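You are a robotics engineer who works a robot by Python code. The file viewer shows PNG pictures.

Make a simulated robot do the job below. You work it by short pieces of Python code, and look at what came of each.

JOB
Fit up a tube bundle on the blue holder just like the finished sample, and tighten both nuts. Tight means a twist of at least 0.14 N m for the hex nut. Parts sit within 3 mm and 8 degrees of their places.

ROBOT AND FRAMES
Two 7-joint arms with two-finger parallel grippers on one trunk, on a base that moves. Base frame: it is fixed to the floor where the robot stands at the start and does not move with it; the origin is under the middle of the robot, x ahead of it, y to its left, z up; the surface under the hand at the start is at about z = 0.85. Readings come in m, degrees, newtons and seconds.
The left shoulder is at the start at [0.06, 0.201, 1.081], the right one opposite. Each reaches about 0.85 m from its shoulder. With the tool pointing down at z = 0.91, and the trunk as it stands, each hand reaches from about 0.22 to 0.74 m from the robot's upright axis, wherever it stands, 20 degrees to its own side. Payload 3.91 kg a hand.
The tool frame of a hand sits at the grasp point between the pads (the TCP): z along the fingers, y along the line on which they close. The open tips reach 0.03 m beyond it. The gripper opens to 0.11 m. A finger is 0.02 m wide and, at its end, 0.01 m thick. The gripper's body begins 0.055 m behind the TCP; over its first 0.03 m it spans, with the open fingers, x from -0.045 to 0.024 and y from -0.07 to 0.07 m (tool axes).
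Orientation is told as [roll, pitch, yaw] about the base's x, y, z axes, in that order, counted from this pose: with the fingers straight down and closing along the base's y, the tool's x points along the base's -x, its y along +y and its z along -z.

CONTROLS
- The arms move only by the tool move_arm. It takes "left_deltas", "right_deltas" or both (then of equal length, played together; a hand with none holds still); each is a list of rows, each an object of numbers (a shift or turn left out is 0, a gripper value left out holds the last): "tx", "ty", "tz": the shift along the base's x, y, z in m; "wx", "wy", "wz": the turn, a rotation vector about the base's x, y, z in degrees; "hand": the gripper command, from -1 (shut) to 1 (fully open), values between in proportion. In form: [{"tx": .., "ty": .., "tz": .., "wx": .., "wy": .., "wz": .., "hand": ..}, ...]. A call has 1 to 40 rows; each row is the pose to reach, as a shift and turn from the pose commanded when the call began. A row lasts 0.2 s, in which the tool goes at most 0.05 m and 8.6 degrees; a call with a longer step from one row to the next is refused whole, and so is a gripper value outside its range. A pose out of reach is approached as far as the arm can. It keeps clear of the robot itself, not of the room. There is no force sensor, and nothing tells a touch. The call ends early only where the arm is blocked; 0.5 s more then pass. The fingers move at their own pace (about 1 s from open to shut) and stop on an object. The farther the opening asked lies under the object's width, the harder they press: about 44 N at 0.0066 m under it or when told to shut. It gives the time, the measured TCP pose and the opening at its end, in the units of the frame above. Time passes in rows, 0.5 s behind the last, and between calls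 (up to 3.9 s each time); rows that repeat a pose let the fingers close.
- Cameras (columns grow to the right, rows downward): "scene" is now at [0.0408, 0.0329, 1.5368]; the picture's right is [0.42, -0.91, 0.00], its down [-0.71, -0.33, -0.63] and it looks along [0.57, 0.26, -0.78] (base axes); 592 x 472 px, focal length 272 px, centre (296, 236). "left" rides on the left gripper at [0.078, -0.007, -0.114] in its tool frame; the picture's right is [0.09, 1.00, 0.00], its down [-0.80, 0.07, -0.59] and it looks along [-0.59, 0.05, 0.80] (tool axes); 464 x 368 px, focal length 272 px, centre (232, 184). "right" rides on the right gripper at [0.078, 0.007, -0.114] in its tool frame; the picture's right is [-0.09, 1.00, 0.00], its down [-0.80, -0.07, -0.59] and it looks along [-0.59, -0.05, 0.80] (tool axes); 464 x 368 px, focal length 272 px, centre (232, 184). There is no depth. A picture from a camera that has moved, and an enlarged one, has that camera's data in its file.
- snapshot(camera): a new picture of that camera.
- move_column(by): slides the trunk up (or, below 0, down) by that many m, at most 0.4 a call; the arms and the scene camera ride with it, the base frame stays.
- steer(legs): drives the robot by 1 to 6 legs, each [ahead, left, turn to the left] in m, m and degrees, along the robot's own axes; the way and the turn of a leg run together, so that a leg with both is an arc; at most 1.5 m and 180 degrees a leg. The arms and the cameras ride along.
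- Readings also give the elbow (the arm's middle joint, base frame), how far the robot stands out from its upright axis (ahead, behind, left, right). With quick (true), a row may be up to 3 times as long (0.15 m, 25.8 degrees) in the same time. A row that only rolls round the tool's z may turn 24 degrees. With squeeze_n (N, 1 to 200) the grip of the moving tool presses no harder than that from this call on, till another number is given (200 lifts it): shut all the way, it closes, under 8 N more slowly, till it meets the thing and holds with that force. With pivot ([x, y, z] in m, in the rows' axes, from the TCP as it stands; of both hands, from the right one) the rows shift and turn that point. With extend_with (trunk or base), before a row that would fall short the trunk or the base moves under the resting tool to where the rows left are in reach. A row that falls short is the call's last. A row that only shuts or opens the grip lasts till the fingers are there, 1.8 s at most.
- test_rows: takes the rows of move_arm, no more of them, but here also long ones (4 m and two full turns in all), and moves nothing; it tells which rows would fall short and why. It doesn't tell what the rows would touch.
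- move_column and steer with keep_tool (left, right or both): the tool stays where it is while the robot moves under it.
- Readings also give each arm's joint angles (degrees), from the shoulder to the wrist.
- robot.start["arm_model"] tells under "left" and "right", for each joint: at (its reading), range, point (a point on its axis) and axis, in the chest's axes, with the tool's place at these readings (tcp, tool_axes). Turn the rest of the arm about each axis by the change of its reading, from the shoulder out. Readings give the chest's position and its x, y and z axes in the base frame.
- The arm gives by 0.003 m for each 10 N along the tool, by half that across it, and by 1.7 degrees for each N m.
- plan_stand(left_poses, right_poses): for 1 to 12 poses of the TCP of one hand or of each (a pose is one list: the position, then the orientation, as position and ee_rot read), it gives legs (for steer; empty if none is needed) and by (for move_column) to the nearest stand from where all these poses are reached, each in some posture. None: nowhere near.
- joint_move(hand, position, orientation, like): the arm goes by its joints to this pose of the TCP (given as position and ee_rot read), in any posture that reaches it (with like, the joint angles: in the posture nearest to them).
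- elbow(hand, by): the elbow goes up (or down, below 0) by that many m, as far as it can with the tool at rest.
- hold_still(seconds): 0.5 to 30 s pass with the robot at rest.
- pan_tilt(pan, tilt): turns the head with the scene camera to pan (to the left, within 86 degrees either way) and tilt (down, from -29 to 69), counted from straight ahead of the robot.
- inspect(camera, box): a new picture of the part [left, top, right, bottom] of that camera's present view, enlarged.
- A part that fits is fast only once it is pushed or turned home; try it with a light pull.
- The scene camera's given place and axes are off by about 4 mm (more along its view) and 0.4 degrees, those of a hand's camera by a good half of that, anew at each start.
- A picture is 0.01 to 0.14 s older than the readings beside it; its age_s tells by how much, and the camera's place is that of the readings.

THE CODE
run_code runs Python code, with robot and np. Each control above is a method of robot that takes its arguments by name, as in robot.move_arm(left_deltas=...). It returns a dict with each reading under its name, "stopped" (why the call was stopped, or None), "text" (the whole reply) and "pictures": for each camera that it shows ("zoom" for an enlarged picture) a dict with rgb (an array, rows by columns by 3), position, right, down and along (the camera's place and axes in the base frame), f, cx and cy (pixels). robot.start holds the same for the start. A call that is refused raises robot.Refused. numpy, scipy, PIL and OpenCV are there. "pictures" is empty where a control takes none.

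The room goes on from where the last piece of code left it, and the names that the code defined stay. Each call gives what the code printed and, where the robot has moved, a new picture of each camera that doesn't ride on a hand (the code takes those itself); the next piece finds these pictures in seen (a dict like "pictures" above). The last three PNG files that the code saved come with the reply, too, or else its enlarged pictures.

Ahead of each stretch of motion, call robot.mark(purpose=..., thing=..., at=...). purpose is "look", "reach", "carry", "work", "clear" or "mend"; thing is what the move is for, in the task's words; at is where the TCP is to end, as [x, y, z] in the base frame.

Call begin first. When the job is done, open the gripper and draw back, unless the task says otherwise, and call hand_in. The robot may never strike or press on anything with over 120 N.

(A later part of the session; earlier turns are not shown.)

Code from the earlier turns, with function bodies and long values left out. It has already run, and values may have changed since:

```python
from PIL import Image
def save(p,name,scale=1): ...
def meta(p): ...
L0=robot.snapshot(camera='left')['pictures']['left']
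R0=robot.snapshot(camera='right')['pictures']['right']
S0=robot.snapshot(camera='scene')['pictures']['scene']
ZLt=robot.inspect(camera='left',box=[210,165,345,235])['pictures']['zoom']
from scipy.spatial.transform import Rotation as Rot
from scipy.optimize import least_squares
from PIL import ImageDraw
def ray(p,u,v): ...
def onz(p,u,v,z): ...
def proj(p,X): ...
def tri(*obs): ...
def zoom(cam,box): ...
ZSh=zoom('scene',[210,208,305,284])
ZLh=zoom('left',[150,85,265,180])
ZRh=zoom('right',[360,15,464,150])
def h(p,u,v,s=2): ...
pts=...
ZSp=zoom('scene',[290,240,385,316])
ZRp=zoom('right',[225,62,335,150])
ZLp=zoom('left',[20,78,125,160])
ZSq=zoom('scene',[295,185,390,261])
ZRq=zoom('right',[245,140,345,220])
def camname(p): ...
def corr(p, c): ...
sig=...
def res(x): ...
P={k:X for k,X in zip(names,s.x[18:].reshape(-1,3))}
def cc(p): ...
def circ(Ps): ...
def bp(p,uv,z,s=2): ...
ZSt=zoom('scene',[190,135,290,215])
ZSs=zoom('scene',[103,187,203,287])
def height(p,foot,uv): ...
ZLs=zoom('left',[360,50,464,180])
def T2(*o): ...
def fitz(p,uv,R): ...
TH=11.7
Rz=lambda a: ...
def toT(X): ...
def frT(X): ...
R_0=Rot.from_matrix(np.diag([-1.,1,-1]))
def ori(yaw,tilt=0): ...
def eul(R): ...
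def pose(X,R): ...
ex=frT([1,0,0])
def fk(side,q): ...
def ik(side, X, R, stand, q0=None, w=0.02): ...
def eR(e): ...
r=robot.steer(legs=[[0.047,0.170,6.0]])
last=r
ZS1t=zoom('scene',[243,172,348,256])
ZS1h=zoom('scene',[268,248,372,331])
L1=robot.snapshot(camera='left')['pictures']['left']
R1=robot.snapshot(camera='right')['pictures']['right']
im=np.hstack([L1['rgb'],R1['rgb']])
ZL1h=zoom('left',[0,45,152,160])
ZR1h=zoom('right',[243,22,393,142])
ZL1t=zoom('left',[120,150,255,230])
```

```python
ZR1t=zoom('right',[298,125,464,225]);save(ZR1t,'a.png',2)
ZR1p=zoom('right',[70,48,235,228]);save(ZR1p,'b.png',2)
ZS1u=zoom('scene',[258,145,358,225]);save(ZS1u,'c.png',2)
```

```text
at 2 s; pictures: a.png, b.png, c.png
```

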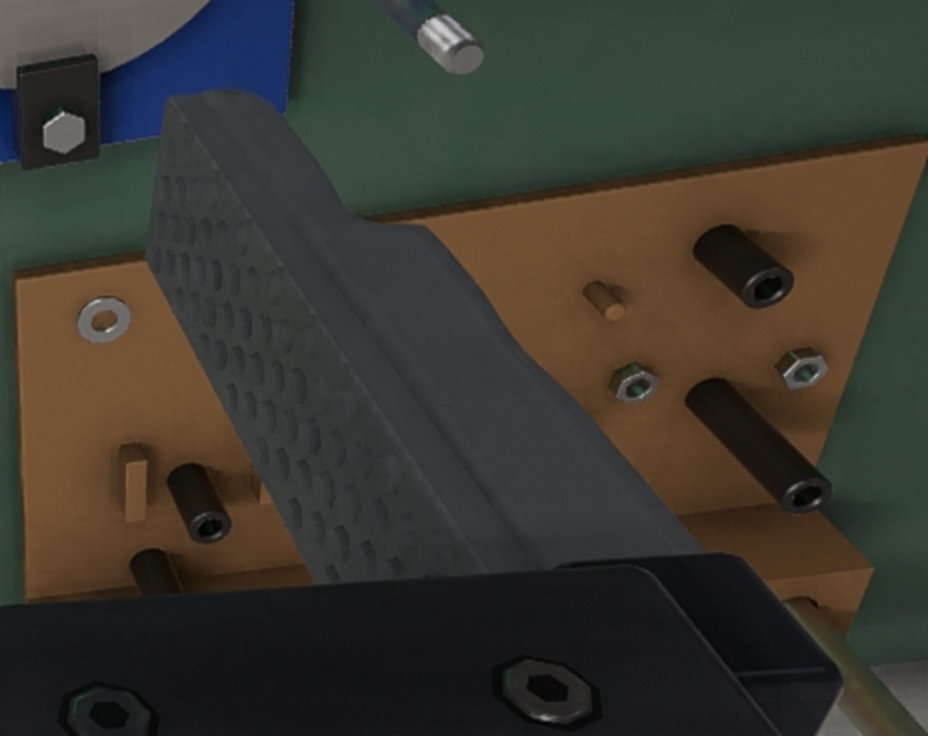

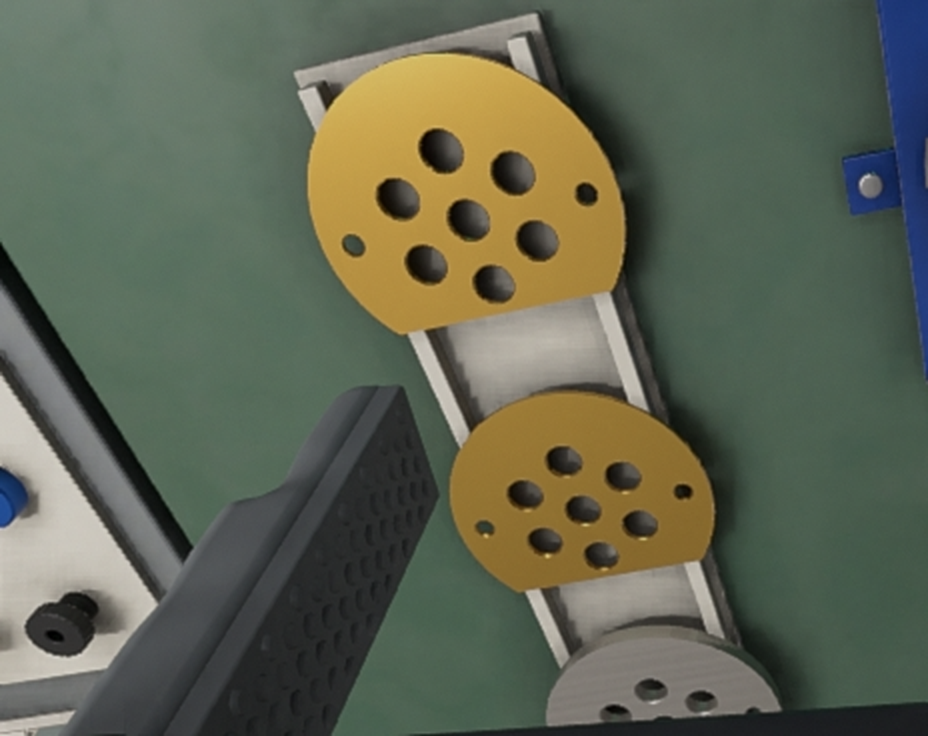

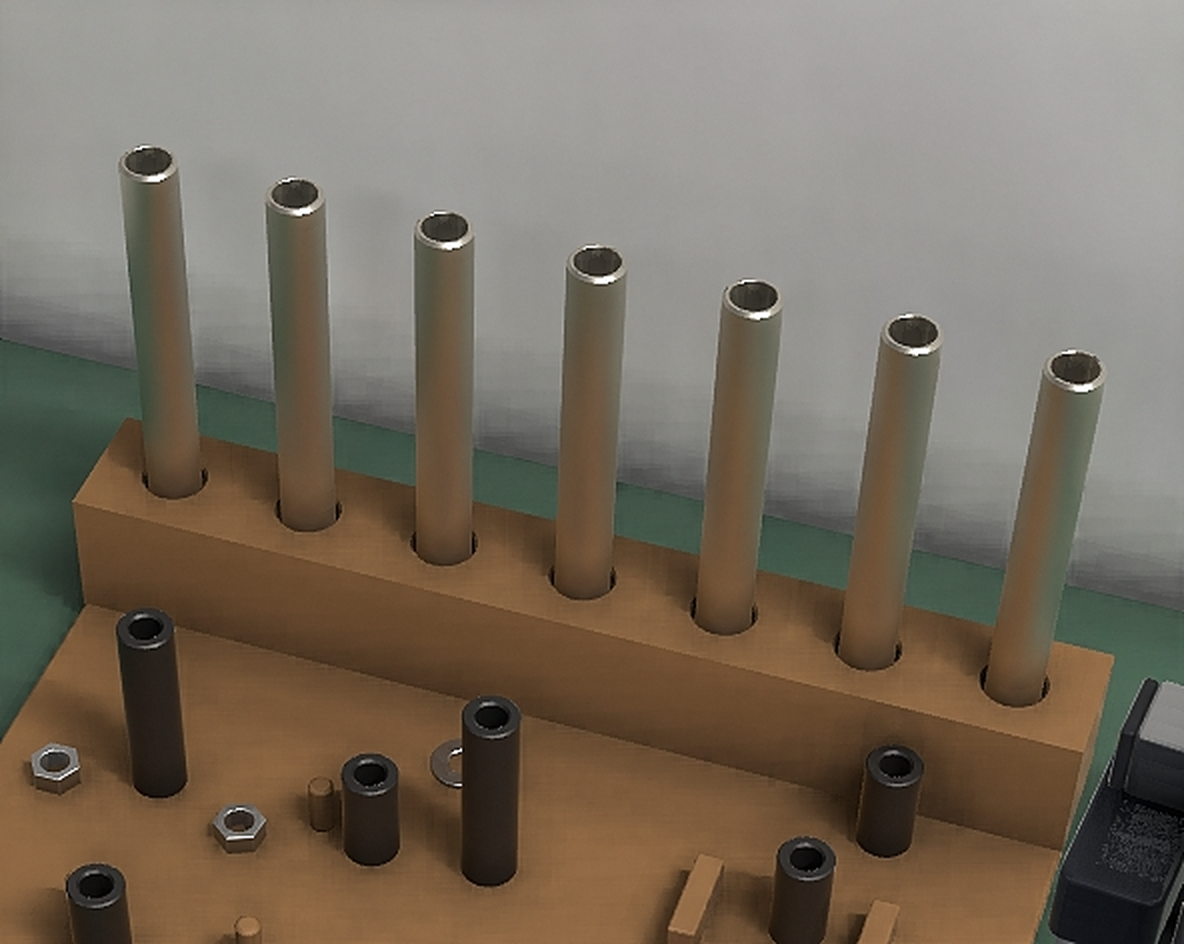

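```python
from scipy.sparse import lil_matrix
OBS=[]   # (name, picture, u, v) in picture pixels
def cam_of(p):
    if 'cam' in p: return p['cam']
    return 'scene' if p['rgb'].shape[1]==592 else None
for p in (ZSh,ZSp,ZSq,ZSt,ZSs,S0,ZS1t,ZS1h,ZS1u): p['cam']='scene'
for p in (ZLh,ZLp,ZLs,ZLt,L0,L1,ZL1h,ZL1t): p['cam']='left'
for p in (ZRh,ZRp,ZRq,R0,R1,ZR1h,ZR1t,ZR1p): p['cam']='right'
def zoom(cam,box):
    p=robot.inspect(camera=cam,box=[float(b) for b in box])['pictures']['zoom'];p['cam']=cam;return p
def snap(cam):
    p=robot.snapshot(camera=cam)['pictures'][cam];p['cam']=cam;return p
def add(p,s=2,**kw):
    for k,(u,v) in kw.items(): OBS.append((k,p,u/s,v/s))
for k,o in pts.items():
    if k in('b2cR','b2cL','railL','rackL','rackR','b1cL','b1cR'): continue
    for p,u,v in o: OBS.append((k,p,u,v))
add(ZS1h,c=(585.5,490),near=(550.5,596.5),far=(618.5,388.5),nearR=(671,574.5),nearL=(467,511.5),farL=(502,408.5),farR=(702,469.5),rodL=(392.5,60.5),rodR=(891.5,202),scrR=(942,638.5),scrL=(232.5,418),hexfar=(674.5,201),hexnear=(490,771))
add(ZL1h,c=(539.5,371),near=(505.5,270),nearR=(435.5,322.5),nearL=(610,320.5),farR=(471.5,420),rodL=(471,625.5),scrR=(268.5,353),scrL=(863.5,346.5),hexnear=(421,89))
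add(ZR1h,c=(394.5,396),near=(391.5,284),far=(397.5,500.5),nearR=(297,360),nearL=(490,322.5),farL=(489.5,432),farR=(304,466.5),rodL=(852,599),rodR=(302.5,693),scrR=(58.5,438),scrL=(716,313),hexfar=(411.5,680),hexnear=(397,78.5))
add(ZS1t,sA=(260.5,540),sB=(521,434),sC=(936.5,513),sD=(1021,425),lA=(306.5,294.5),lB=(636.5,378.5),n1=(397,478.5),n2=(220.5,421.5),w1=(961,817.5),p1=(404.5,577),p2=(569.5,623))
add(ZS1u,t0=(148.5,160.5),t1=(295,193),t2=(444.5,226.5),t3=(597,261),t4=(752.5,295.5),t5=(912,331),t6=(1075.5,367.5))
add(ZSt,t0=(201,82),t1=(337,102),t2=(476,123),t3=(617,144),t4=(760,165),t5=(905,187),t6=(1051,209),lA=(243,524),sB=(470,648),lB=(565,580),sC=(875,692),sD=(961,607),n1=(360,707.5),p1=(358.5,794),p2=(521.5,823))
add(ZSh,w1=(703.5,119.5))
add(ZL1t,sA=(705.5,348),sB=(541,504.5),n1=(656.5,438),n2=(833,445.5),p1=(585.5,352),p2=(425,352.5))
add(ZR1t,sA=(768,286.5),sC=(209,526.5),lA=(806,494),n1=(636,387),n2=(805,373),w1=(104,320),p1=(614.5,310.5))
add(ZR1p,b1c=(468.5,220),b1L=(586,194.5),b1R=(353,245),b1n=(441,151),b1f=(493.5,284.5),b2L=(683,492),b2R=(485,528.5),b2c=(583.5,510.5))
add(ZRq,b2c=(471.5,397))
PRI=[]  # extra residual functions of the dict of points
def shot(p): return (p['cam'],)+tuple(np.round(p['position'],4))+tuple(np.round(p['along'],4))
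CAL={'scene':np.zeros(6),'left':np.zeros(6),'right':np.zeros(6)};SH={}
def Mof(p):
    if '_M' not in p:
        M=np.array([p['right'],p['down'],p['along']]).T;U,_,Vt=np.linalg.svd(M);p['_M']=U@Vt
    return p['_M']
def BA(verbose=True):
    global P
    cnt={}
    for k,p,u,v in OBS: cnt.setdefault(k,set()).add(shot(p))
    obs=[o for o in OBS if len(cnt[o[0]])>1]
    nm=sorted({o[0] for o in obs});sh=sorted({shot(o[1]) for o in obs});cams=['scene','left','right']
    iN=np.array([nm.index(o[0]) for o in obs]);iS=np.array([sh.index(shot(o[1])) for o in obs]);iC=np.array([cams.index(o[1]['cam']) for o in obs])
    pos=np.array([o[1]['position'] for o in obs]);M=np.array([Mof(o[1]) for o in obs]);f=np.array([o[1]['f'] for o in obs])
    uv=np.array([[o[2]-o[1]['cx'],o[3]-o[1]['cy']] for o in obs])
    X0=np.array([P[k] if k in P else tri(*[(p,u,v) for kk,p,u,v in obs if kk==k])[0] for k in nm])
    dist=np.linalg.norm(X0[iN]-pos,axis=1);sg=np.hypot(0.45,f*0.00008/dist)[:,None]
    ss=np.array([.0004]*3+[.001]*3)
    nS=len(sh)
    def res(x):
        x=x/1000
        C=x[:18].reshape(3,6);S=x[18:18+6*nS].reshape(-1,6);X=x[18+6*nS:].reshape(-1,3)
        c=C[iC]+S[iS]
        d=np.einsum('nji,nj->ni',M,X[iN]-pos)-c[:,:3]
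        d=Rot.from_rotvec(c[:,3:]).inv().apply(d)
        r=(f[:,None]*d[:,:2]/d[:,2:]-uv)/sg
        D=dict(zip(nm,X));D['_C']=dict(zip(cams,C))
        return np.concatenate([r.ravel(),(C/sig).ravel(),(S/ss).ravel()]+[np.atleast_1d(g(D)) for g in PRI])
    x0=np.r_[np.concatenate([CAL[c] for c in cams]),np.concatenate([SH.get(s,np.zeros(6)) for s in sh]),X0.ravel()]*1000
    s=least_squares(res,x0,loss='soft_l1',f_scale=2.0,max_nfev=25)
    x=s.x/1000
    for i,c in enumerate(cams): CAL[c]=x[6*i:6*i+6]
    for i,k in enumerate(sh): SH[k]=x[18+6*i:24+6*i]
    for k,X in zip(nm,x[18+6*nS:].reshape(-1,3)): P[k]=X
    r=s.fun[:2*len(obs)].reshape(-1,2)
    if verbose:
        print('rms',np.sqrt((r**2).mean()).round(2),'worst',[(obs[i][0],obs[i][1]['cam'],r[i].round(1)) for i in np.argsort(-np.abs(r).max(1))[:3]])
        cov=np.linalg.pinv(s.jac.T@s.jac);sd=np.sqrt(np.diag(cov))
        for i,c in enumerate(cams): print(c,(CAL[c]*1000).round(2),'+-',sd[6*i:6*i+6].round(2))
    return sh
def cc(p): return corr(p,CAL[p['cam']]+SH.get(shot(p),0))
hs=['c','near','far','nearR','nearL','farL','farR']
PRI.append(lambda D:[(np.linalg.norm(D['rodL']-D['rodR'])-0.1)/0.0001,(np.linalg.norm(D['b1L']-D['b1R'])-0.1)/0.0001,(D['rodL'][2]-D['rodR'][2])/0.0001,(D['b1L'][2]-D['b1R'][2])/0.0001,(D['b1c'][2]-D['b2c'][2])/0.0002,(D['scrL'][2]-D['scrR'][2])/0.0001,(D['hexfar'][2]-D['hexnear'][2])/0.0001]+list(((D['rodL']+D['rodR'])/2-D['c'])[:2]/0.0002)+[(D[k][2]-D['c'][2])/0.0001 for k in hs[1:]]+[(D[k][2]-D['sA'][2])/0.0002 for k in('sB','sC','sD')]+[(D['t%d'%i][2]-D['t0'][2])/0.0003 for i in range(1,7)]+[(D['lA'][2]-D['lB'][2])/0.0002])
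sh=BA()
for k in sh: print(k[:4],(SH[k]*1000).round(2))
for k in sorted(P): print(k,P[k],toT(P[k])[:2])
```

```text
rms 0.61 worst [('w1', 'scene', array([3.7, 0.7])), ('w1', 'scene', array([-2.9, -2.5])), ('hexnear', 'scene', array([ 0.4, -2.3]))]
scene [-1.6   0.97  8.93 -2.32 -0.46 -0.93] +- [1.22 1.16 2.01 1.5  1.4  1.51]
left [-1.32  0.89 -3.48 -3.84  0.89  2.05] +- [1.13 1.04 2.05 1.57 1.51 1.38]
right [-1.44  0.48 -3.65 -5.05  0.14  2.02] +- [1.13 1.02 2.05 1.51 1.32 1.43]
('left', np.float64(0.1869), np.float64(0.352), np.float64(1.3333)) [-0.03 -0.26 -0.03  0.42  1.36  0.02]
('left', np.float64(0.1872), np.float64(0.5415), np.float64(1.3321)) [-0.07  0.34 -0.08 -1.35 -1.06  0.08]
('right', np.float64(0.2316), np.float64(0.0145), np.float64(1.3137)) [-0.11  0.01  0.18 -0.66 -0.54 -0.34]
('right', np.float64(0.2663), np.float64(0.2095), np.float64(1.3127)) [ 0.01  0.03 -0.29 -0.19  0.53  0.54]
('scene', np.float64(0.0408), np.float64(0.0329), np.float64(1.5368)) [-0.06  0.28 -0.19  0.33 -0.24 -1.21]
('scene', np.float64(0.0751), np.float64(0.2085), np.float64(1.5368)) [ 0.02 -0.28  0.28 -0.72  0.21  0.73]
b1L [0.4142 0.1291 0.8748] [0.4318 0.0425]
b1R [0.4365 0.0317 0.8748] [ 0.4338 -0.0575]
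b1c [0.4255 0.0804 0.8745] [ 0.4329 -0.0076]
b1cL [0.4545 0.1367 0.8714] [0.4728 0.0417]
b1cR [0.4753 0.0436 0.8717] [ 0.4742 -0.0537]
b1f [0.4527 0.0866 0.8746] [ 0.4609 -0.007 ]
b1n [0.3981 0.0742 0.8747] [ 0.4048 -0.0081]
b2L [0.5564 0.1618 0.8739] [0.5777 0.0456]
b2R [0.5791 0.0641 0.8735] [ 0.5801 -0.0546]
b2c [0.5671 0.113  0.8745] [ 0.5782 -0.0044]
b2cL [0.595  0.1693 0.8717] [0.6169 0.0452]
b2cR [0.6104 0.0752 0.8782] [ 0.613  -0.0502]
c [0.3964 0.3284 0.8786] [0.4548 0.2412]
far [0.4238 0.3341 0.8786] [0.4827 0.2412]
farL [0.4052 0.355  0.8786] [0.4687 0.2655]
farR [0.4149 0.3076 0.8786] [0.4687 0.217 ]
hexfar [0.4709 0.3438 0.8894] [0.5309 0.2412]
hexnear [0.3222 0.3134 0.8893] [0.379  0.2416]
lA [0.5847 0.6073 0.9229] [0.6957 0.4761]
lB [0.6035 0.5098 0.9229] [0.6943 0.3768]
n1 [0.5793 0.5768 0.8682] [0.6843 0.4474]
n2 [0.5715 0.6341 0.8691] [0.6882 0.5051]
near [0.3689 0.3229 0.8786] [0.4268 0.2414]
nearL [0.3778 0.3494 0.8786] [0.4408 0.2655]
nearR [0.3875 0.3019 0.8786] [0.4407 0.2171]
p1 [0.5417 0.5493 0.8769] [0.6419 0.4281]
p2 [0.5515 0.5006 0.8766] [0.6416 0.3783]
rackL [0.3512 0.1149 0.8544] [0.3672 0.0413]
rackR [0.3731 0.0182 0.8565] [ 0.3691 -0.0578]
railL [0.3574 0.1083 0.8677] [0.3719 0.0336]
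rodL [0.3864 0.3774 1.0287] [0.4549 0.2912]
rodR [0.4065 0.2795 1.0287] [0.4547 0.1912]
sA [0.5223 0.584  0.8918] [0.6299 0.466 ]
sB [0.5944 0.5428 0.8917] [0.6921 0.411 ]
sC [0.6275 0.4258 0.8922] [0.7008 0.2897]
sD [0.6708 0.4205 0.8918] [0.7422 0.2757]
scrL [0.3791 0.4137 0.8606] [0.4551 0.3282]
scrR [0.4139 0.2434 0.8606] [0.4547 0.1544]
t0 [0.6561 0.6461 1.0147] [0.7735 0.4997]
t1 [0.6639 0.6053 1.0147] [0.7729 0.4581]
t2 [0.6717 0.5644 1.0147] [0.7722 0.4165]
t3 [0.6795 0.5235 1.0147] [0.7715 0.3748]
t4 [0.6874 0.4827 1.0146] [0.771  0.3333]
t5 [0.6953 0.4418 1.0146] [0.7704 0.2916]
t6 [0.703  0.4008 1.0147] [0.7696 0.2499]
w1 [0.5503 0.3767 0.8714] [0.6152 0.2572]
at 2 s; pictures: none, as the robot has not moved
```

```python
for k,p,u,v in OBS:
    if k=='w1': print(p['cam'],onz(cc(p),u,v,0.86),onz(cc(p),u,v,0.87))
def toolpose(r,side): return np.array(r[side+'_position']),eR(r[side+'_ee_rot'])*R_0
def mark_pts(p,Xs,s=2,col=(255,0,0),im=None,rad=2):
    if im is None: im=Image.fromarray(np.asarray(p['rgb']).astype(np.uint8));im=im.resize((im.width*s,im.height*s),Image.LANCZOS)
    d=ImageDraw.Draw(im)
    for u,v in np.atleast_2d(proj(p,np.array(Xs)))*s: d.ellipse([u-rad-.5,v-rad-.5,u+rad-.5,v+rad-.5],fill=col)
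    return im
FZ={}
for side,boxes in (('left',[[85,112,165,176],[295,128,375,192]]),('right',[[85,132,165,196],[305,115,385,179]])):
    X,R=toolpose(last,side);ims=[]
    for i,b in enumerate(boxes):
        z=zoom(side,b);FZ[side,i]=z
        y=-0.055 if i==0 else 0.055
        ims.append(np.array(mark_pts(z,[X+R.apply([x,y,zz]) for x in(-.01,.01) for zz in (.03,.02,.01,0)])))
    Image.fromarray(np.hstack(ims)).save(side+'.png')
```

```text
scene [0.5582 0.3804 0.86  ] [0.551  0.3779 0.87  ]
scene [0.5586 0.3815 0.86  ] [0.5509 0.3763 0.87  ]
right [0.5583 0.3812 0.86  ] [0.5518 0.3774 0.87  ]
at 2 s; pictures: left.png, right.png
```

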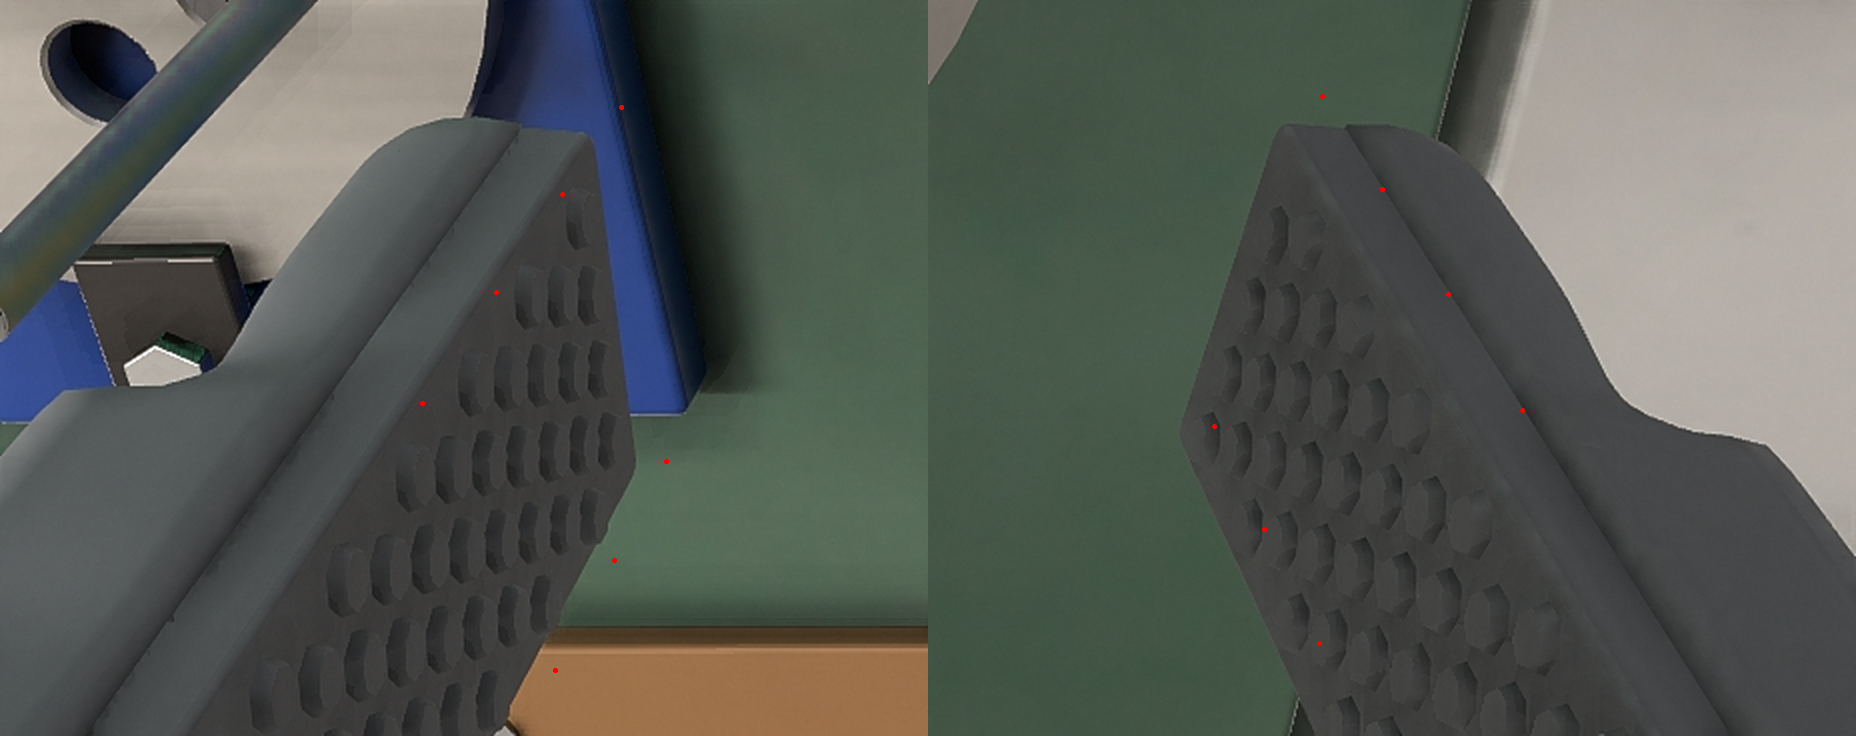

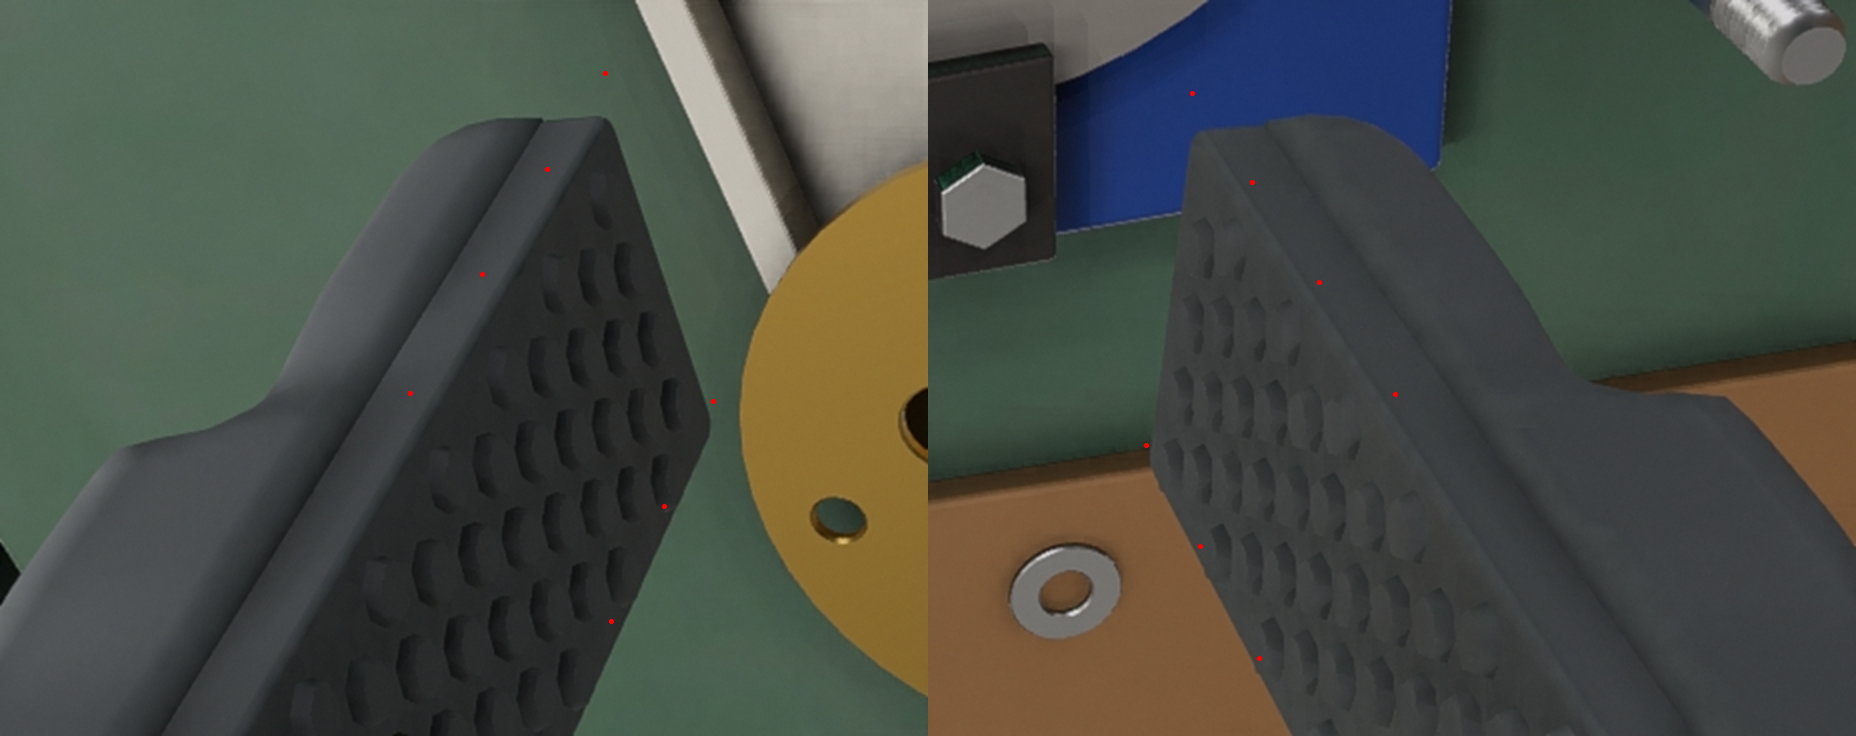

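```python
MN={}
for side,sg_ in (('left',-1),('right',1)):
    a=np.radians(5.07)*sg_;rad=np.array([np.cos(a),np.sin(a),0]);tan=np.array([-np.sin(a),np.cos(a),0]);e=np.radians(36.4)
    al=-np.sin(e)*rad+np.cos(e)*np.array([0,0,1.]);dn=np.cross(al,tan)
    MN[side]=(rad*0.0780+[0,0,-0.1143],np.array([tan,dn,al]).T)
    print(MN[side])
def toolcam(p,c=None):
    # the picture's camera in the tool frame
    q=dict(p);q.pop('_M',None);t,M=MN[p['cam']];q['position']=t;q['right'],q['down'],q['along']=M.T
    return corr(q,CAL[p['cam']] if c is None else c)
FOBS=[('left',FZ['left',0],1,-1,0.11,593,131),('left',FZ['left',0],-1,-1,0.11,637,465),('left',FZ['left',1],1,1,0.11,354,124),('left',FZ['left',1],-1,1,0.11,251,433),
('right',FZ['right',0],1,-1,0.11,606,115),('right',FZ['right',0],-1,-1,0.11,712,425),('right',FZ['right',1],1,1,0.11,267,129),('right',FZ['right',1],-1,1,0.11,221,464)]
FG=np.array([0.0093,0.030,0.0,0.0])   # pad half width, tip z, y excess, x offset
def BA(verbose=True,iters=6):
    global FG
    cnt={}
    for k,p,u,v in OBS: cnt.setdefault(k,set()).add(shot(p))
    obs=[o for o in OBS if len(cnt[o[0]])>1]
    nm=sorted({o[0] for o in obs});sh=sorted({shot(o[1]) for o in obs});cams=['scene','left','right']
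    iN=np.array([nm.index(o[0]) for o in obs]);iS=np.array([sh.index(shot(o[1])) for o in obs]);iC=np.array([cams.index(o[1]['cam']) for o in obs])
    pos=np.array([o[1]['position'] for o in obs]);M=np.array([Mof(o[1]) for o in obs]);f=np.array([o[1]['f'] for o in obs])
    uv=np.array([[o[2]-o[1]['cx'],o[3]-o[1]['cy']] for o in obs])
    X0=np.array([P[k] if k in P else tri(*[(p,u,v) for kk,p,u,v in obs if kk==k])[0] for k in nm])
    dist=np.linalg.norm(X0[iN]-pos,axis=1);sg=np.hypot(0.45,f*0.00008/dist)[:,None]
    ss=np.array([.0004]*3+[.001]*3);nS=len(sh)
    fC=np.array([cams.index(o[0]) for o in FOBS]);fpos=np.array([MN[o[0]][0] for o in FOBS]);fM=np.array([MN[o[0]][1] for o in FOBS]);ff=np.array([o[1]['f'] for o in FOBS])
    fs=np.array([o[2:5] for o in FOBS]);fuv=np.array([[o[5]/2-o[1]['cx'],o[6]/2-o[1]['cy']] for o in FOBS])
    def pr(X,pos,M,c,f):
        d=np.einsum('nji,nj->ni',M,X-pos)-c[:,:3];d=Rot.from_rotvec(c[:,3:]).inv().apply(d);return f[:,None]*d[:,:2]/d[:,2:]
    def res(x):
        C=x[:18].reshape(3,6);g=x[18:22];S=x[22:22+6*nS].reshape(-1,6);X=x[22+6*nS:].reshape(-1,3)
        r=(pr(X[iN],pos,M,C[iC]+S[iS],f)-uv)/sg
        FX=np.c_[fs[:,0]*g[0]+g[3],fs[:,1]*(fs[:,2]/2+g[2]),np.full(len(fs),g[1])]
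        rf=(pr(FX,fpos,fM,C[fC],ff)-fuv)/1.2
        D=dict(zip(nm,X))
        return np.concatenate([r.ravel(),rf.ravel(),(g-[.0095,.03,0,0])/[.001,.0005,.0002,.0002],(C/sig).ravel(),(S/ss).ravel()]+[np.atleast_1d(h_(D)) for h_ in PRI])
    x=np.r_[np.concatenate([CAL[c] for c in cams]),FG,np.concatenate([SH.get(s,np.zeros(6)) for s in sh]),X0.ravel()]
    for it in range(iters):
        r0=res(x);J=np.array([(res(x+1e-6*e)-r0)/1e-6 for e in np.eye(len(x))]).T
        w=np.ones(len(r0))
        if it>1: w[:2*len(obs)]=(1+(r0[:2*len(obs)]/2)**2)**-0.25
        H=(J*w[:,None]).T@(J*w[:,None]);x=x-np.linalg.solve(H,J.T@(w*w*r0))
    r0=res(x)
    for i,c in enumerate(cams): CAL[c]=x[6*i:6*i+6]
    FG=x[18:22]
    for i,k in enumerate(sh): SH[k]=x[22+6*i:28+6*i]
    for k,X in zip(nm,x[22+6*nS:].reshape(-1,3)): P[k]=X
    r=r0[:2*len(obs)].reshape(-1,2)
    if verbose:
        print('rms',np.sqrt((r**2).mean()).round(2),'worst',[(obs[i][0],obs[i][1]['cam'],r[i].round(1)) for i in np.argsort(-np.abs(r).max(1))[:3]],'finger',np.abs(r0[2*len(obs):2*len(obs)+2*len(FOBS)]).max().round(1),(FG*1000).round(2))
        sd=np.sqrt(np.diag(np.linalg.inv(H)))*1000
        for i,c in enumerate(cams): print(c,(CAL[c]*1000).round(2),'+-',sd[6*i:6*i+6].round(2))
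    return sh
sh=BA()
for k in sh: print(k[0],(SH[k]*1000).round(2))
for k in sorted(P): print(k,P[k],toT(P[k])[:2])
```

```text
(array([ 0.0777, -0.0069, -0.1143]), array([[ 0.0884, -0.8017, -0.5911],
       [ 0.9961,  0.0711,  0.0524],
       [ 0.    , -0.5934,  0.8049]]))
(array([ 0.0777,  0.0069, -0.1143]), array([[-0.0884, -0.8017, -0.5911],
       [ 0.9961, -0.0711, -0.0524],
       [ 0.    , -0.5934,  0.8049]]))
rms 0.45 worst [('hexnear', 'scene', array([ 0.6, -1.8])), ('n2', 'right', array([ 0.1, -1.7])), ('hexnear', 'right', array([-0.2, -1.5]))] finger 0.8 [ 9.52 29.72  0.06 -0.04]
scene [-2.64  1.4  12.07 -5.25 -0.7  -1.41] +- [0.69 0.78 0.77 1.33 1.18 1.06]
left [ 0.06  0.15 -0.9  -1.3   2.36  1.34] +- [0.22 0.37 0.65 1.29 1.17 0.76]
right [-0.05 -2.08 -0.02 -3.17 -0.93  1.65] +- [0.21 0.37 0.64 1.26 1.13 0.77]
left [-0.14 -0.72  0.25  0.96  0.37  0.66]
left [-0.02  0.03 -0.12 -0.43 -0.22 -0.19]
right [-0.19  0.19  0.11 -1.18 -0.36 -0.26]
right [ 0.32  0.56 -0.33 -0.23  0.31  0.68]
scene [-0.12  0.12 -0.02 -0.02  0.16 -0.31]
scene [ 0.05 -0.08  0.14 -0.31 -0.21  0.22]
b1L [0.414  0.1301 0.8701] [0.4318 0.0434]
b1R [0.4362 0.0325 0.8701] [ 0.4337 -0.0566]
b1c [0.4252 0.0813 0.8698] [ 0.4328 -0.0066]
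b1cL [0.4545 0.1367 0.8714] [0.4728 0.0417]
b1cR [0.4753 0.0436 0.8717] [ 0.4742 -0.0537]
b1f [0.4525 0.0875 0.8698] [ 0.4608 -0.006 ]
b1n [0.3978 0.075  0.8701] [ 0.4047 -0.0072]
b2L [0.556  0.1626 0.8692] [0.5774 0.0465]
b2R [0.5786 0.0649 0.8689] [ 0.5797 -0.0537]
b2c [0.5667 0.1138 0.8698] [ 0.578  -0.0035]
b2cL [0.595  0.1693 0.8717] [0.6169 0.0452]
b2cR [0.6104 0.0752 0.8782] [ 0.613  -0.0502]
c [0.3964 0.3298 0.8732] [0.4551 0.2426]
far [0.4238 0.3354 0.8732] [0.483  0.2425]
farL [0.4052 0.3564 0.8732] [0.4691 0.2668]
farR [0.415  0.3089 0.8732] [0.469  0.2183]
hexfar [0.4709 0.3451 0.8842] [0.5311 0.2425]
hexnear [0.322  0.3147 0.8842] [0.3791 0.2428]
lA [0.5875 0.6117 0.9141] [0.6993 0.4798]
lB [0.6065 0.5134 0.9141] [0.698  0.3798]
n1 [0.5809 0.5798 0.8605] [0.6864 0.45  ]
n2 [0.573  0.6376 0.8612] [0.6904 0.5081]
near [0.3689 0.3242 0.8732] [0.427  0.2427]
nearL [0.3778 0.3508 0.8732] [0.441  0.2669]
nearR [0.3876 0.3032 0.8732] [0.441  0.2183]
p1 [0.5429 0.552  0.8696] [0.6436 0.4304]
p2 [0.5526 0.5029 0.8696] [0.6431 0.3804]
rackL [0.3512 0.1149 0.8544] [0.3672 0.0413]
rackR [0.3731 0.0182 0.8565] [ 0.3691 -0.0578]
railL [0.3574 0.1083 0.8677] [0.3719 0.0336]
rodL [0.3866 0.3788 1.0241] [0.4554 0.2925]
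rodR [0.4066 0.2808 1.0241] [0.4551 0.1925]
sA [0.5235 0.587  0.8844] [0.6316 0.4686]
sB [0.5959 0.5455 0.8844] [0.6941 0.4134]
sC [0.6295 0.4282 0.8844] [0.7033 0.2916]
sD [0.6727 0.4228 0.8845] [0.7445 0.2776]
scrL [0.379  0.4153 0.8551] [0.4553 0.3298]
scrR [0.414  0.2446 0.8551] [0.455  0.1556]
t0 [0.6612 0.6522 1.0049] [0.7797 0.5045]
t1 [0.6691 0.611  1.0049] [0.7791 0.4626]
t2 [0.677  0.5697 1.0049] [0.7785 0.4206]
t3 [0.6849 0.5284 1.0049] [0.7778 0.3785]
t4 [0.693  0.4873 1.0049] [0.7774 0.3366]
t5 [0.7009 0.4459 1.0048] [0.7768 0.2945]
t6 [0.7087 0.4046 1.0049] [0.7761 0.2525]
w1 [0.5571 0.3816 0.8564] [0.6229 0.2607]
at 2 s; pictures: none, as the robot has not moved
```

```python
from scipy.spatial.transform import Slerp
CMD={s:[np.array(last[s+'_position']),eR(last[s+'_ee_rot']),0.11] for s in('left','right')}
CMD['left'][1]=Rz(5.85);CMD['right'][1]=Rz(5.85)
def path(start,wps,v=0.04,w=7.0,N=None,ramp=2.0):
    # wps: (pos, turn, width or None, corner radius[, speed]) ; gives rows of (pos, turn, width)
    K=[(np.array(start[0],float),start[1],start[2],0,v)]
    for q in wps:
        K.append((np.array(q[0],float),q[1] if q[1] is not None else K[-1][1],q[2] if len(q)>2 and q[2] is not None else K[-1][2],q[3] if len(q)>3 else 0,q[4] if len(q)>4 else v))
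    n=len(K)-1;u=np.linspace(0,n,n*200+1);PP=np.array([k[0] for k in K]);L=np.linalg.norm(np.diff(PP,axis=0),axis=1)
    lin=lambda uu:np.array([np.interp(uu,range(n+1),PP[:,j]) for j in range(3)]).T
    X=lin(u)
    for i in range(1,n):
        r=K[i][3]
        if r>0 and L[i-1]>1e-6 and L[i]>1e-6:
            a=min(r/L[i-1],0.5);b=min(r/L[i],0.5);A=lin(np.array([i-a]))[0];B=lin(np.array([i+b]))[0]
            m=(u>=i-a)&(u<=i+b);t=np.where(u[m]<i,0.5*(u[m]-i+a)/a,0.5+0.5*(u[m]-i)/b)[:,None]
            X[m]=(1-t)**2*A+2*t*(1-t)*PP[i]+t**2*B
    sl=Slerp(range(n+1),Rot.concatenate([k[1] for k in K]));RR=sl(u);W=np.interp(u,range(n+1),[k[2] for k in K])
    vv=np.array([K[min(int(x)+1,n)][4] for x in u[:-1]])
    c=np.maximum(np.linalg.norm(np.diff(X,axis=0),axis=1)/vv,np.degrees((RR[1:]*RR[:-1].inv()).magnitude())/w)+1e-9
    S=np.r_[0,np.cumsum(c)]
    if N is None: N=max(1,int(np.ceil(S[-1]+min(ramp,S[-1]))))
    ra=min(ramp,N/2);t=np.arange(1,N+1,dtype=float)
    s=np.where(t<ra,t**2/(2*ra),np.where(t>N-ra,N-ra-(N-t)**2/(2*ra),t-ra/2))/(N-ra)*S[-1]
    uu=np.interp(s,S,u);uu[-1]=n
    return [(np.array([np.interp(x,u,X[:,j]) for j in range(3)]),sl(x),float(np.interp(x,u,W))) for x in uu]
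def torows(side,rows):
    X0,R0_,_=CMD[side];out=[]
    for X,R,W in rows:
        d=X-X0;rv=np.degrees((R*R0_.inv()).as_rotvec())
        out.append(dict(tx=float(d[0]),ty=float(d[1]),tz=float(d[2]),wx=float(rv[0]),wy=float(rv[1]),wz=float(rv[2]),hand=float(np.clip(W/0.055-1,-1,1))))
    return out
def mkargs(left,right):
    n=max(len(left or []),len(right or []));a={}
    for s,rw in(('left',left),('right',right)):
        if rw: a[s+'_deltas']=torows(s,rw+[rw[-1]]*(n-len(rw)))
    return a
def test(left=None,right=None): print(robot.test_rows(**mkargs(left,right))['text'])
LOG=[]
def go(left=None,right=None,quiet=False,**kw):
    global last
    r=robot.move_arm(**mkargs(left,right),**kw);last=r
    for s,rw in(('left',left),('right',right)):
        if rw:
            CMD[s]=list(rw[-1])
            e=(np.array(r[s+'_position'])-CMD[s][0])*1000;a=np.degrees((eR(r[s+'_ee_rot'])*CMD[s][1].inv()).as_rotvec())
            LOG.append((s,CMD[s][0].copy(),e,a))
            if not quiet: print(s,'t',r['t'],'pos',r[s+'_position'],'err mm',e.round(1),'deg',a.round(2),'grip',r[s+'_grip_width'],'q',r[s+'_joint angles'])
    if r['stopped'] or 'short' in r['text']: print('STOP',r['stopped'],r['text'])
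    return r
def grip(side,W,**kw): return go(**{side:[(CMD[side][0],CMD[side][1],W)]},**kw)
def box(x,y,z,st=0.005):
    g=[np.linspace(a,b,max(2,int((b-a)/st)+1)) for a,b in(x,y,z)];G=np.stack(np.meshgrid(*g,indexing='ij'),-1)
    m=np.ones(G.shape[:3],bool);m[1:-1,1:-1,1:-1]=False;return G[m]
def gparts(side,W):
    d={}
    f=np.vstack([box((-.01,.01),(W/2,W/2+.01),(0.003,.03),.002),box((-.01,.01),(W/2,W/2+.015),(-.055,.003),.003)]);d['fingers']=np.vstack([f,f*[1,-1,1]])
    d['body']=np.vstack([box((-.024,.024),(-.07,.07),(-.105,-.055),.004),box((-.045,-.024),(-.03,.03),(-.1,-.055),.004)])
    a=np.linspace(0,6.283,40);d['wrist']=np.vstack([np.c_[r*np.cos(a),r*np.sin(a),np.full(40,z)] for z in np.arange(-.25,-.104,.008) for r in [0.04 if z>-0.14 else 0.052]])
    t,M=MN[side];d['cam']=np.vstack([t+box((-.019,.019),(-.019,.019),(-.03,.002))@M.T,box((.03,.08),(-.015,.015),(-.14,-.118))])
    return d
OB={}
def cyl(name,X,r,z0,z1): OB[name]=('c',np.array(X[:2]),r,z0,z1)
def tbox(name,x,y,z): OB[name]=('b',x,y,z)
def sdist(o,X):
    if o[0]=='c': a=np.linalg.norm(X[:,:2]-o[1],axis=1)-o[2];b=np.maximum(o[3]-X[:,2],X[:,2]-o[4]);q=np.c_[a,b]
    else: Y=toT(X);q=np.stack([np.maximum(o[i+1][0]-Y[:,i],Y[:,i]-o[i+1][1]) for i in range(3)],1)
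    return np.linalg.norm(np.maximum(q,0),axis=1)+np.minimum(q.max(1),0)
def clear(side,rows,held=None,skip=(),lim=0.012,wmin=0.0):
    rows=[tuple(CMD[side])]+list(rows);out={}
    for i in range(1,len(rows)):
        for t in(0.5,1.0):
            X=rows[i-1][0]*(1-t)+rows[i][0]*t;R=Slerp([0,1],Rot.concatenate([rows[i-1][1],rows[i][1]]))(t)*R_0
            G=gparts(side,max(wmin,rows[i][2]))
            if held is not None: G['held']=held
            for g,Q in G.items():
                Y=X+R.apply(Q)
                for k,o in OB.items():
                    if k in skip: continue
                    d=sdist(o,Y).min()
                    if d<lim and d<out.get((g,k),(9,))[0]: out[g,k]=(d,i)
    print(side,len(rows)-1,'rows; near:',{k:(round(v[0]*1000,1),v[1]) for k,v in out.items()})
tbox('table',(0.304,0.9),(-0.3,0.8),(0.8,0.85));tbox('wall',(0.878,1.0),(-1,1.5),(0.8,2));tbox('tray',(0.597,0.80),(0.23,0.53),(0.85,0.854));tbox('block',(0.757,0.80),(0.228,0.53),(0.85,0.895))
cyl('sample',[0.293,0.573],0.066,0.9,1.062);tbox('sbase',(0.33,0.476),(0.43,0.575),(0.85,0.9));tbox('holder',(0.36,0.55),(0.17,0.315),(0.85,0.864));cyl('sheet0',P['c'],0.065,0.86,0.8735)
cyl('clampf',P['hexfar'],0.018,0.86,0.885);cyl('clampn',P['hexnear'],0.018,0.86,0.885)
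for k in('rodL','rodR'): cyl(k,P[k],0.004,0.87,1.0245)
for k in('sA','sB','sC','sD','lA','lB'): cyl(k,P[k],0.008,0.854,P[k][2])
for k in('n1','n2'): cyl(k,P[k],0.0075,0.854,0.861)
for i in range(7): cyl('t%d'%i,P['t%d'%i],0.008,0.86,1.005)
for i,(x,y) in enumerate([(.6435,.4304),(.6431,.3804),(.644,.4804),(.6937,.430)]): cyl('peg%d'%i,frT([x,y,0]),0.0035,0.854,0.87)
def bp(p,uv,z,s=2): return [onz(cc(p),u/s,v/s,z) for u,v in uv]
F=bp(ZS1t,[(825,611),(995,656)],0.854);print([toT(f) for f in F],height(ZS1t,F[0],(828,587)),height(ZS1t,F[1],(998,630)))
print([toT(x) for x in bp(ZS1t,[(806,581),(828,587),(858,515),(837,510),(975,624),(998,630),(1025,559),(1002,554)],0.864)])
print('block',[toT(x) for x in bp(ZS1t,[(248,272),(1176,503),(900,437)],0.854)])
print('spacer OD',np.linalg.norm(np.diff(bp(ZS1t,[(908.5,513),(964.5,513)],0.884),axis=0)),'tube',np.linalg.norm(np.diff(bp(ZS1u,[(566.5,268),(627.5,268)],1.003),axis=0)),'washer',np.linalg.norm(np.diff(bp(ZS1t,[(926.5,818),(996,818)],0.8556),axis=0)))
```

```text
[array([0.6836, 0.3169, 0.854 ]), array([0.6832, 0.2664, 0.854 ])] [0.6052 0.4487 0.8646] [0.6149 0.3997 0.8654]
[array([0.6843, 0.3234, 0.864 ]), array([0.6842, 0.3168, 0.864 ]), array([0.7137, 0.3163, 0.864 ]), array([0.7136, 0.3226, 0.864 ]), array([0.6844, 0.2736, 0.864 ]), array([0.6844, 0.2669, 0.864 ]), array([0.7129, 0.2661, 0.864 ]), array([0.7126, 0.2729, 0.864 ])]
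block [array([0.7596, 0.5294, 0.854 ]), array([0.7579, 0.2302, 0.854 ]), array([0.7573, 0.3149, 0.854 ])]
spacer OD 0.015840684084938238 tube 0.015812709494169717 washer 0.018949509126232406
at 2 s; pictures: none, as the robot has not moved
```

```python
tbox('blkL',(0.683,0.714),(0.316,0.3235),(0.854,0.866));tbox('blkR',(0.683,0.714),(0.266,0.2735),(0.854,0.866))
print('peg3',toT(bp(ZS1t,[(474,445)],0.8696)[0]))
cyl('peg3',bp(ZS1t,[(474,445)],0.8696)[0],0.0035,0.854,0.87)
tbox('rack',(0.367,0.79),(-0.057,0.047),(0.85,0.856))
def zt(R): return (R*R_0).apply([0,0,1])
def xt(R): return (R*R_0).apply([1,0,0])
def tip2tcp(X,R): return np.array(X)-0.03*zt(R)
up=np.array([0,0,1.])
Rs=ori(TH,35)
gC=tip2tcp(np.r_[P['sC'][:2],0.8742]+0.001*ex,Rs)
preC=gC-0.03*zt(Rs)+0.008*up
Lr=path(CMD['left'],[(frT([0.53,0.38,1.16]),ori(TH-2,12),0.06,0.12),(preC,Rs,0.028)])
clear('left',Lr)
yb=12.8
eb=Rz(yb).apply([1,0,0]);Rb=ori(yb+90)
gB1=np.r_[P['b1c'][:2],0]-0.01085*eb+0.005*xt(Rb);gB1[2]=0.8645+0.03
Rr=path(CMD['right'],[(gB1+0.06*up,Rb,0.11)],N=len(Lr))
clear('right',Rr)
test(Lr,Rr)
```

```text
peg3 [0.6986 0.4299 0.8696]
left 14 rows; near: {}
right 14 rows; near: {}
every row is in reach
at 2 s; pictures: scene
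```

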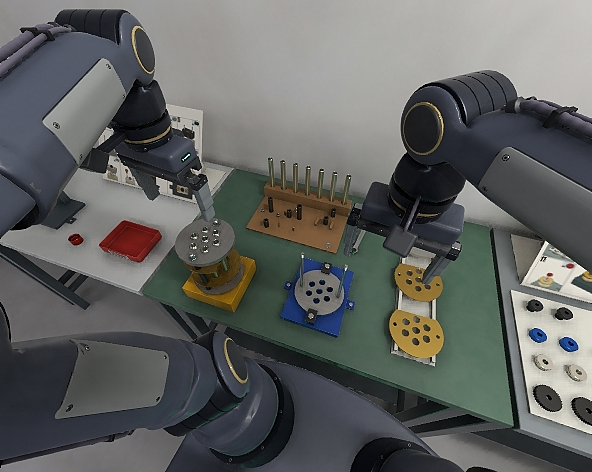

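```python
def M_(purpose,thing,X): robot.mark(purpose=purpose,thing=thing,at=[round(float(a),4) for a in X])
Lr=path(CMD['left'],[(frT([0.53,0.38,1.16]),ori(TH-2,12),0.06,0.12),(preC,Rs,0.028)],N=16)
Rr=path(CMD['right'],[(gB1+0.06*up,Rb,0.11)],N=16)
M_('reach','short spacer',gC)
r=go(Lr,Rr)
print(r['text'])
def zoomat(cam,X,half):
    p=snap(cam);u,v=proj(cc(p),X);H,W=p['rgb'].shape[:2];hw=half;hh=half*H/W
    u=np.clip(u,hw,W-hw);v=np.clip(v,hh,H-hh)
    return zoom(cam,[u-hw,v-hh,u+hw,v+hh])
def show(p,name,Xs=None,s=2):
    if Xs is None: save(p,name,s)
    else: mark_pts(cc(p),Xs,s).save(name)
A1=zoomat('left',P['sC'],90);show(A1,'a.png',[P[k] for k in('sC','sD','w1')])
B1=zoomat('right',P['b1c'],150);show(B1,'b.png',[P[k] for k in('b1c','b1L','b1R','b1n','b1f')])
```

```text
left t 6.5 pos [0.5954, 0.4199, 0.934] err mm [-1.4 -1.5  2.7] deg [0.08 0.02 0.06] grip 0.0284 q [16.5, 42.5, 27.8, 103.6, -97.0, 37.0, 82.1]
right t 6.5 pos [0.4156, 0.0718, 0.955] err mm [-0.1 -2.2  0.5] deg [-0.41  0.01 -0.  ] grip 0.1099 q [-23.3, 24.2, -8.0, 121.1, -24.3, 43.2, -62.1]
t: 6.5
left_position: [0.5954, 0.4199, 0.934]
left_ee_rot: [0.1, -35.0, 11.7]
left_grip_width: 0.0284
left_joint angles: [16.5, 42.5, 27.8, 103.6, -97.0, 37.0, 82.1]
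left_elbow: [0.2781, 0.5465, 1.2929]
right_position: [0.4156, 0.0718, 0.955]
right_ee_rot: [0.1, 0.4, 102.8]
right_grip_width: 0.1099
right_joint angles: [-23.3, 24.2, -8.0, 121.1, -24.3, 43.2, -62.1]
right_elbow: [0.2491, -0.0651, 1.3901]
left joints allow a turn about the tool's z of: [250.0, -90.0]
right joints allow a turn about the tool's z of: [320.0, -150.0]
trunk travel left (down, up): [-0.525, 0.065]
robot x, y, heading: [0.0394, 0.1694, 5.7]
stands out: [0.607, 0.287, 0.425, 0.32]
chest position: [0.0389, 0.1712, 1.0808]
chest axes: [[0.9948, 0.1021, -0.0019], [-0.1021, 0.9948, -0.0003], [0.0018, 0.0004, 1.0]]
head pan, tilt: [24.7, 51.3]
at 6 s; pictures: scene, a.png, b.png
```

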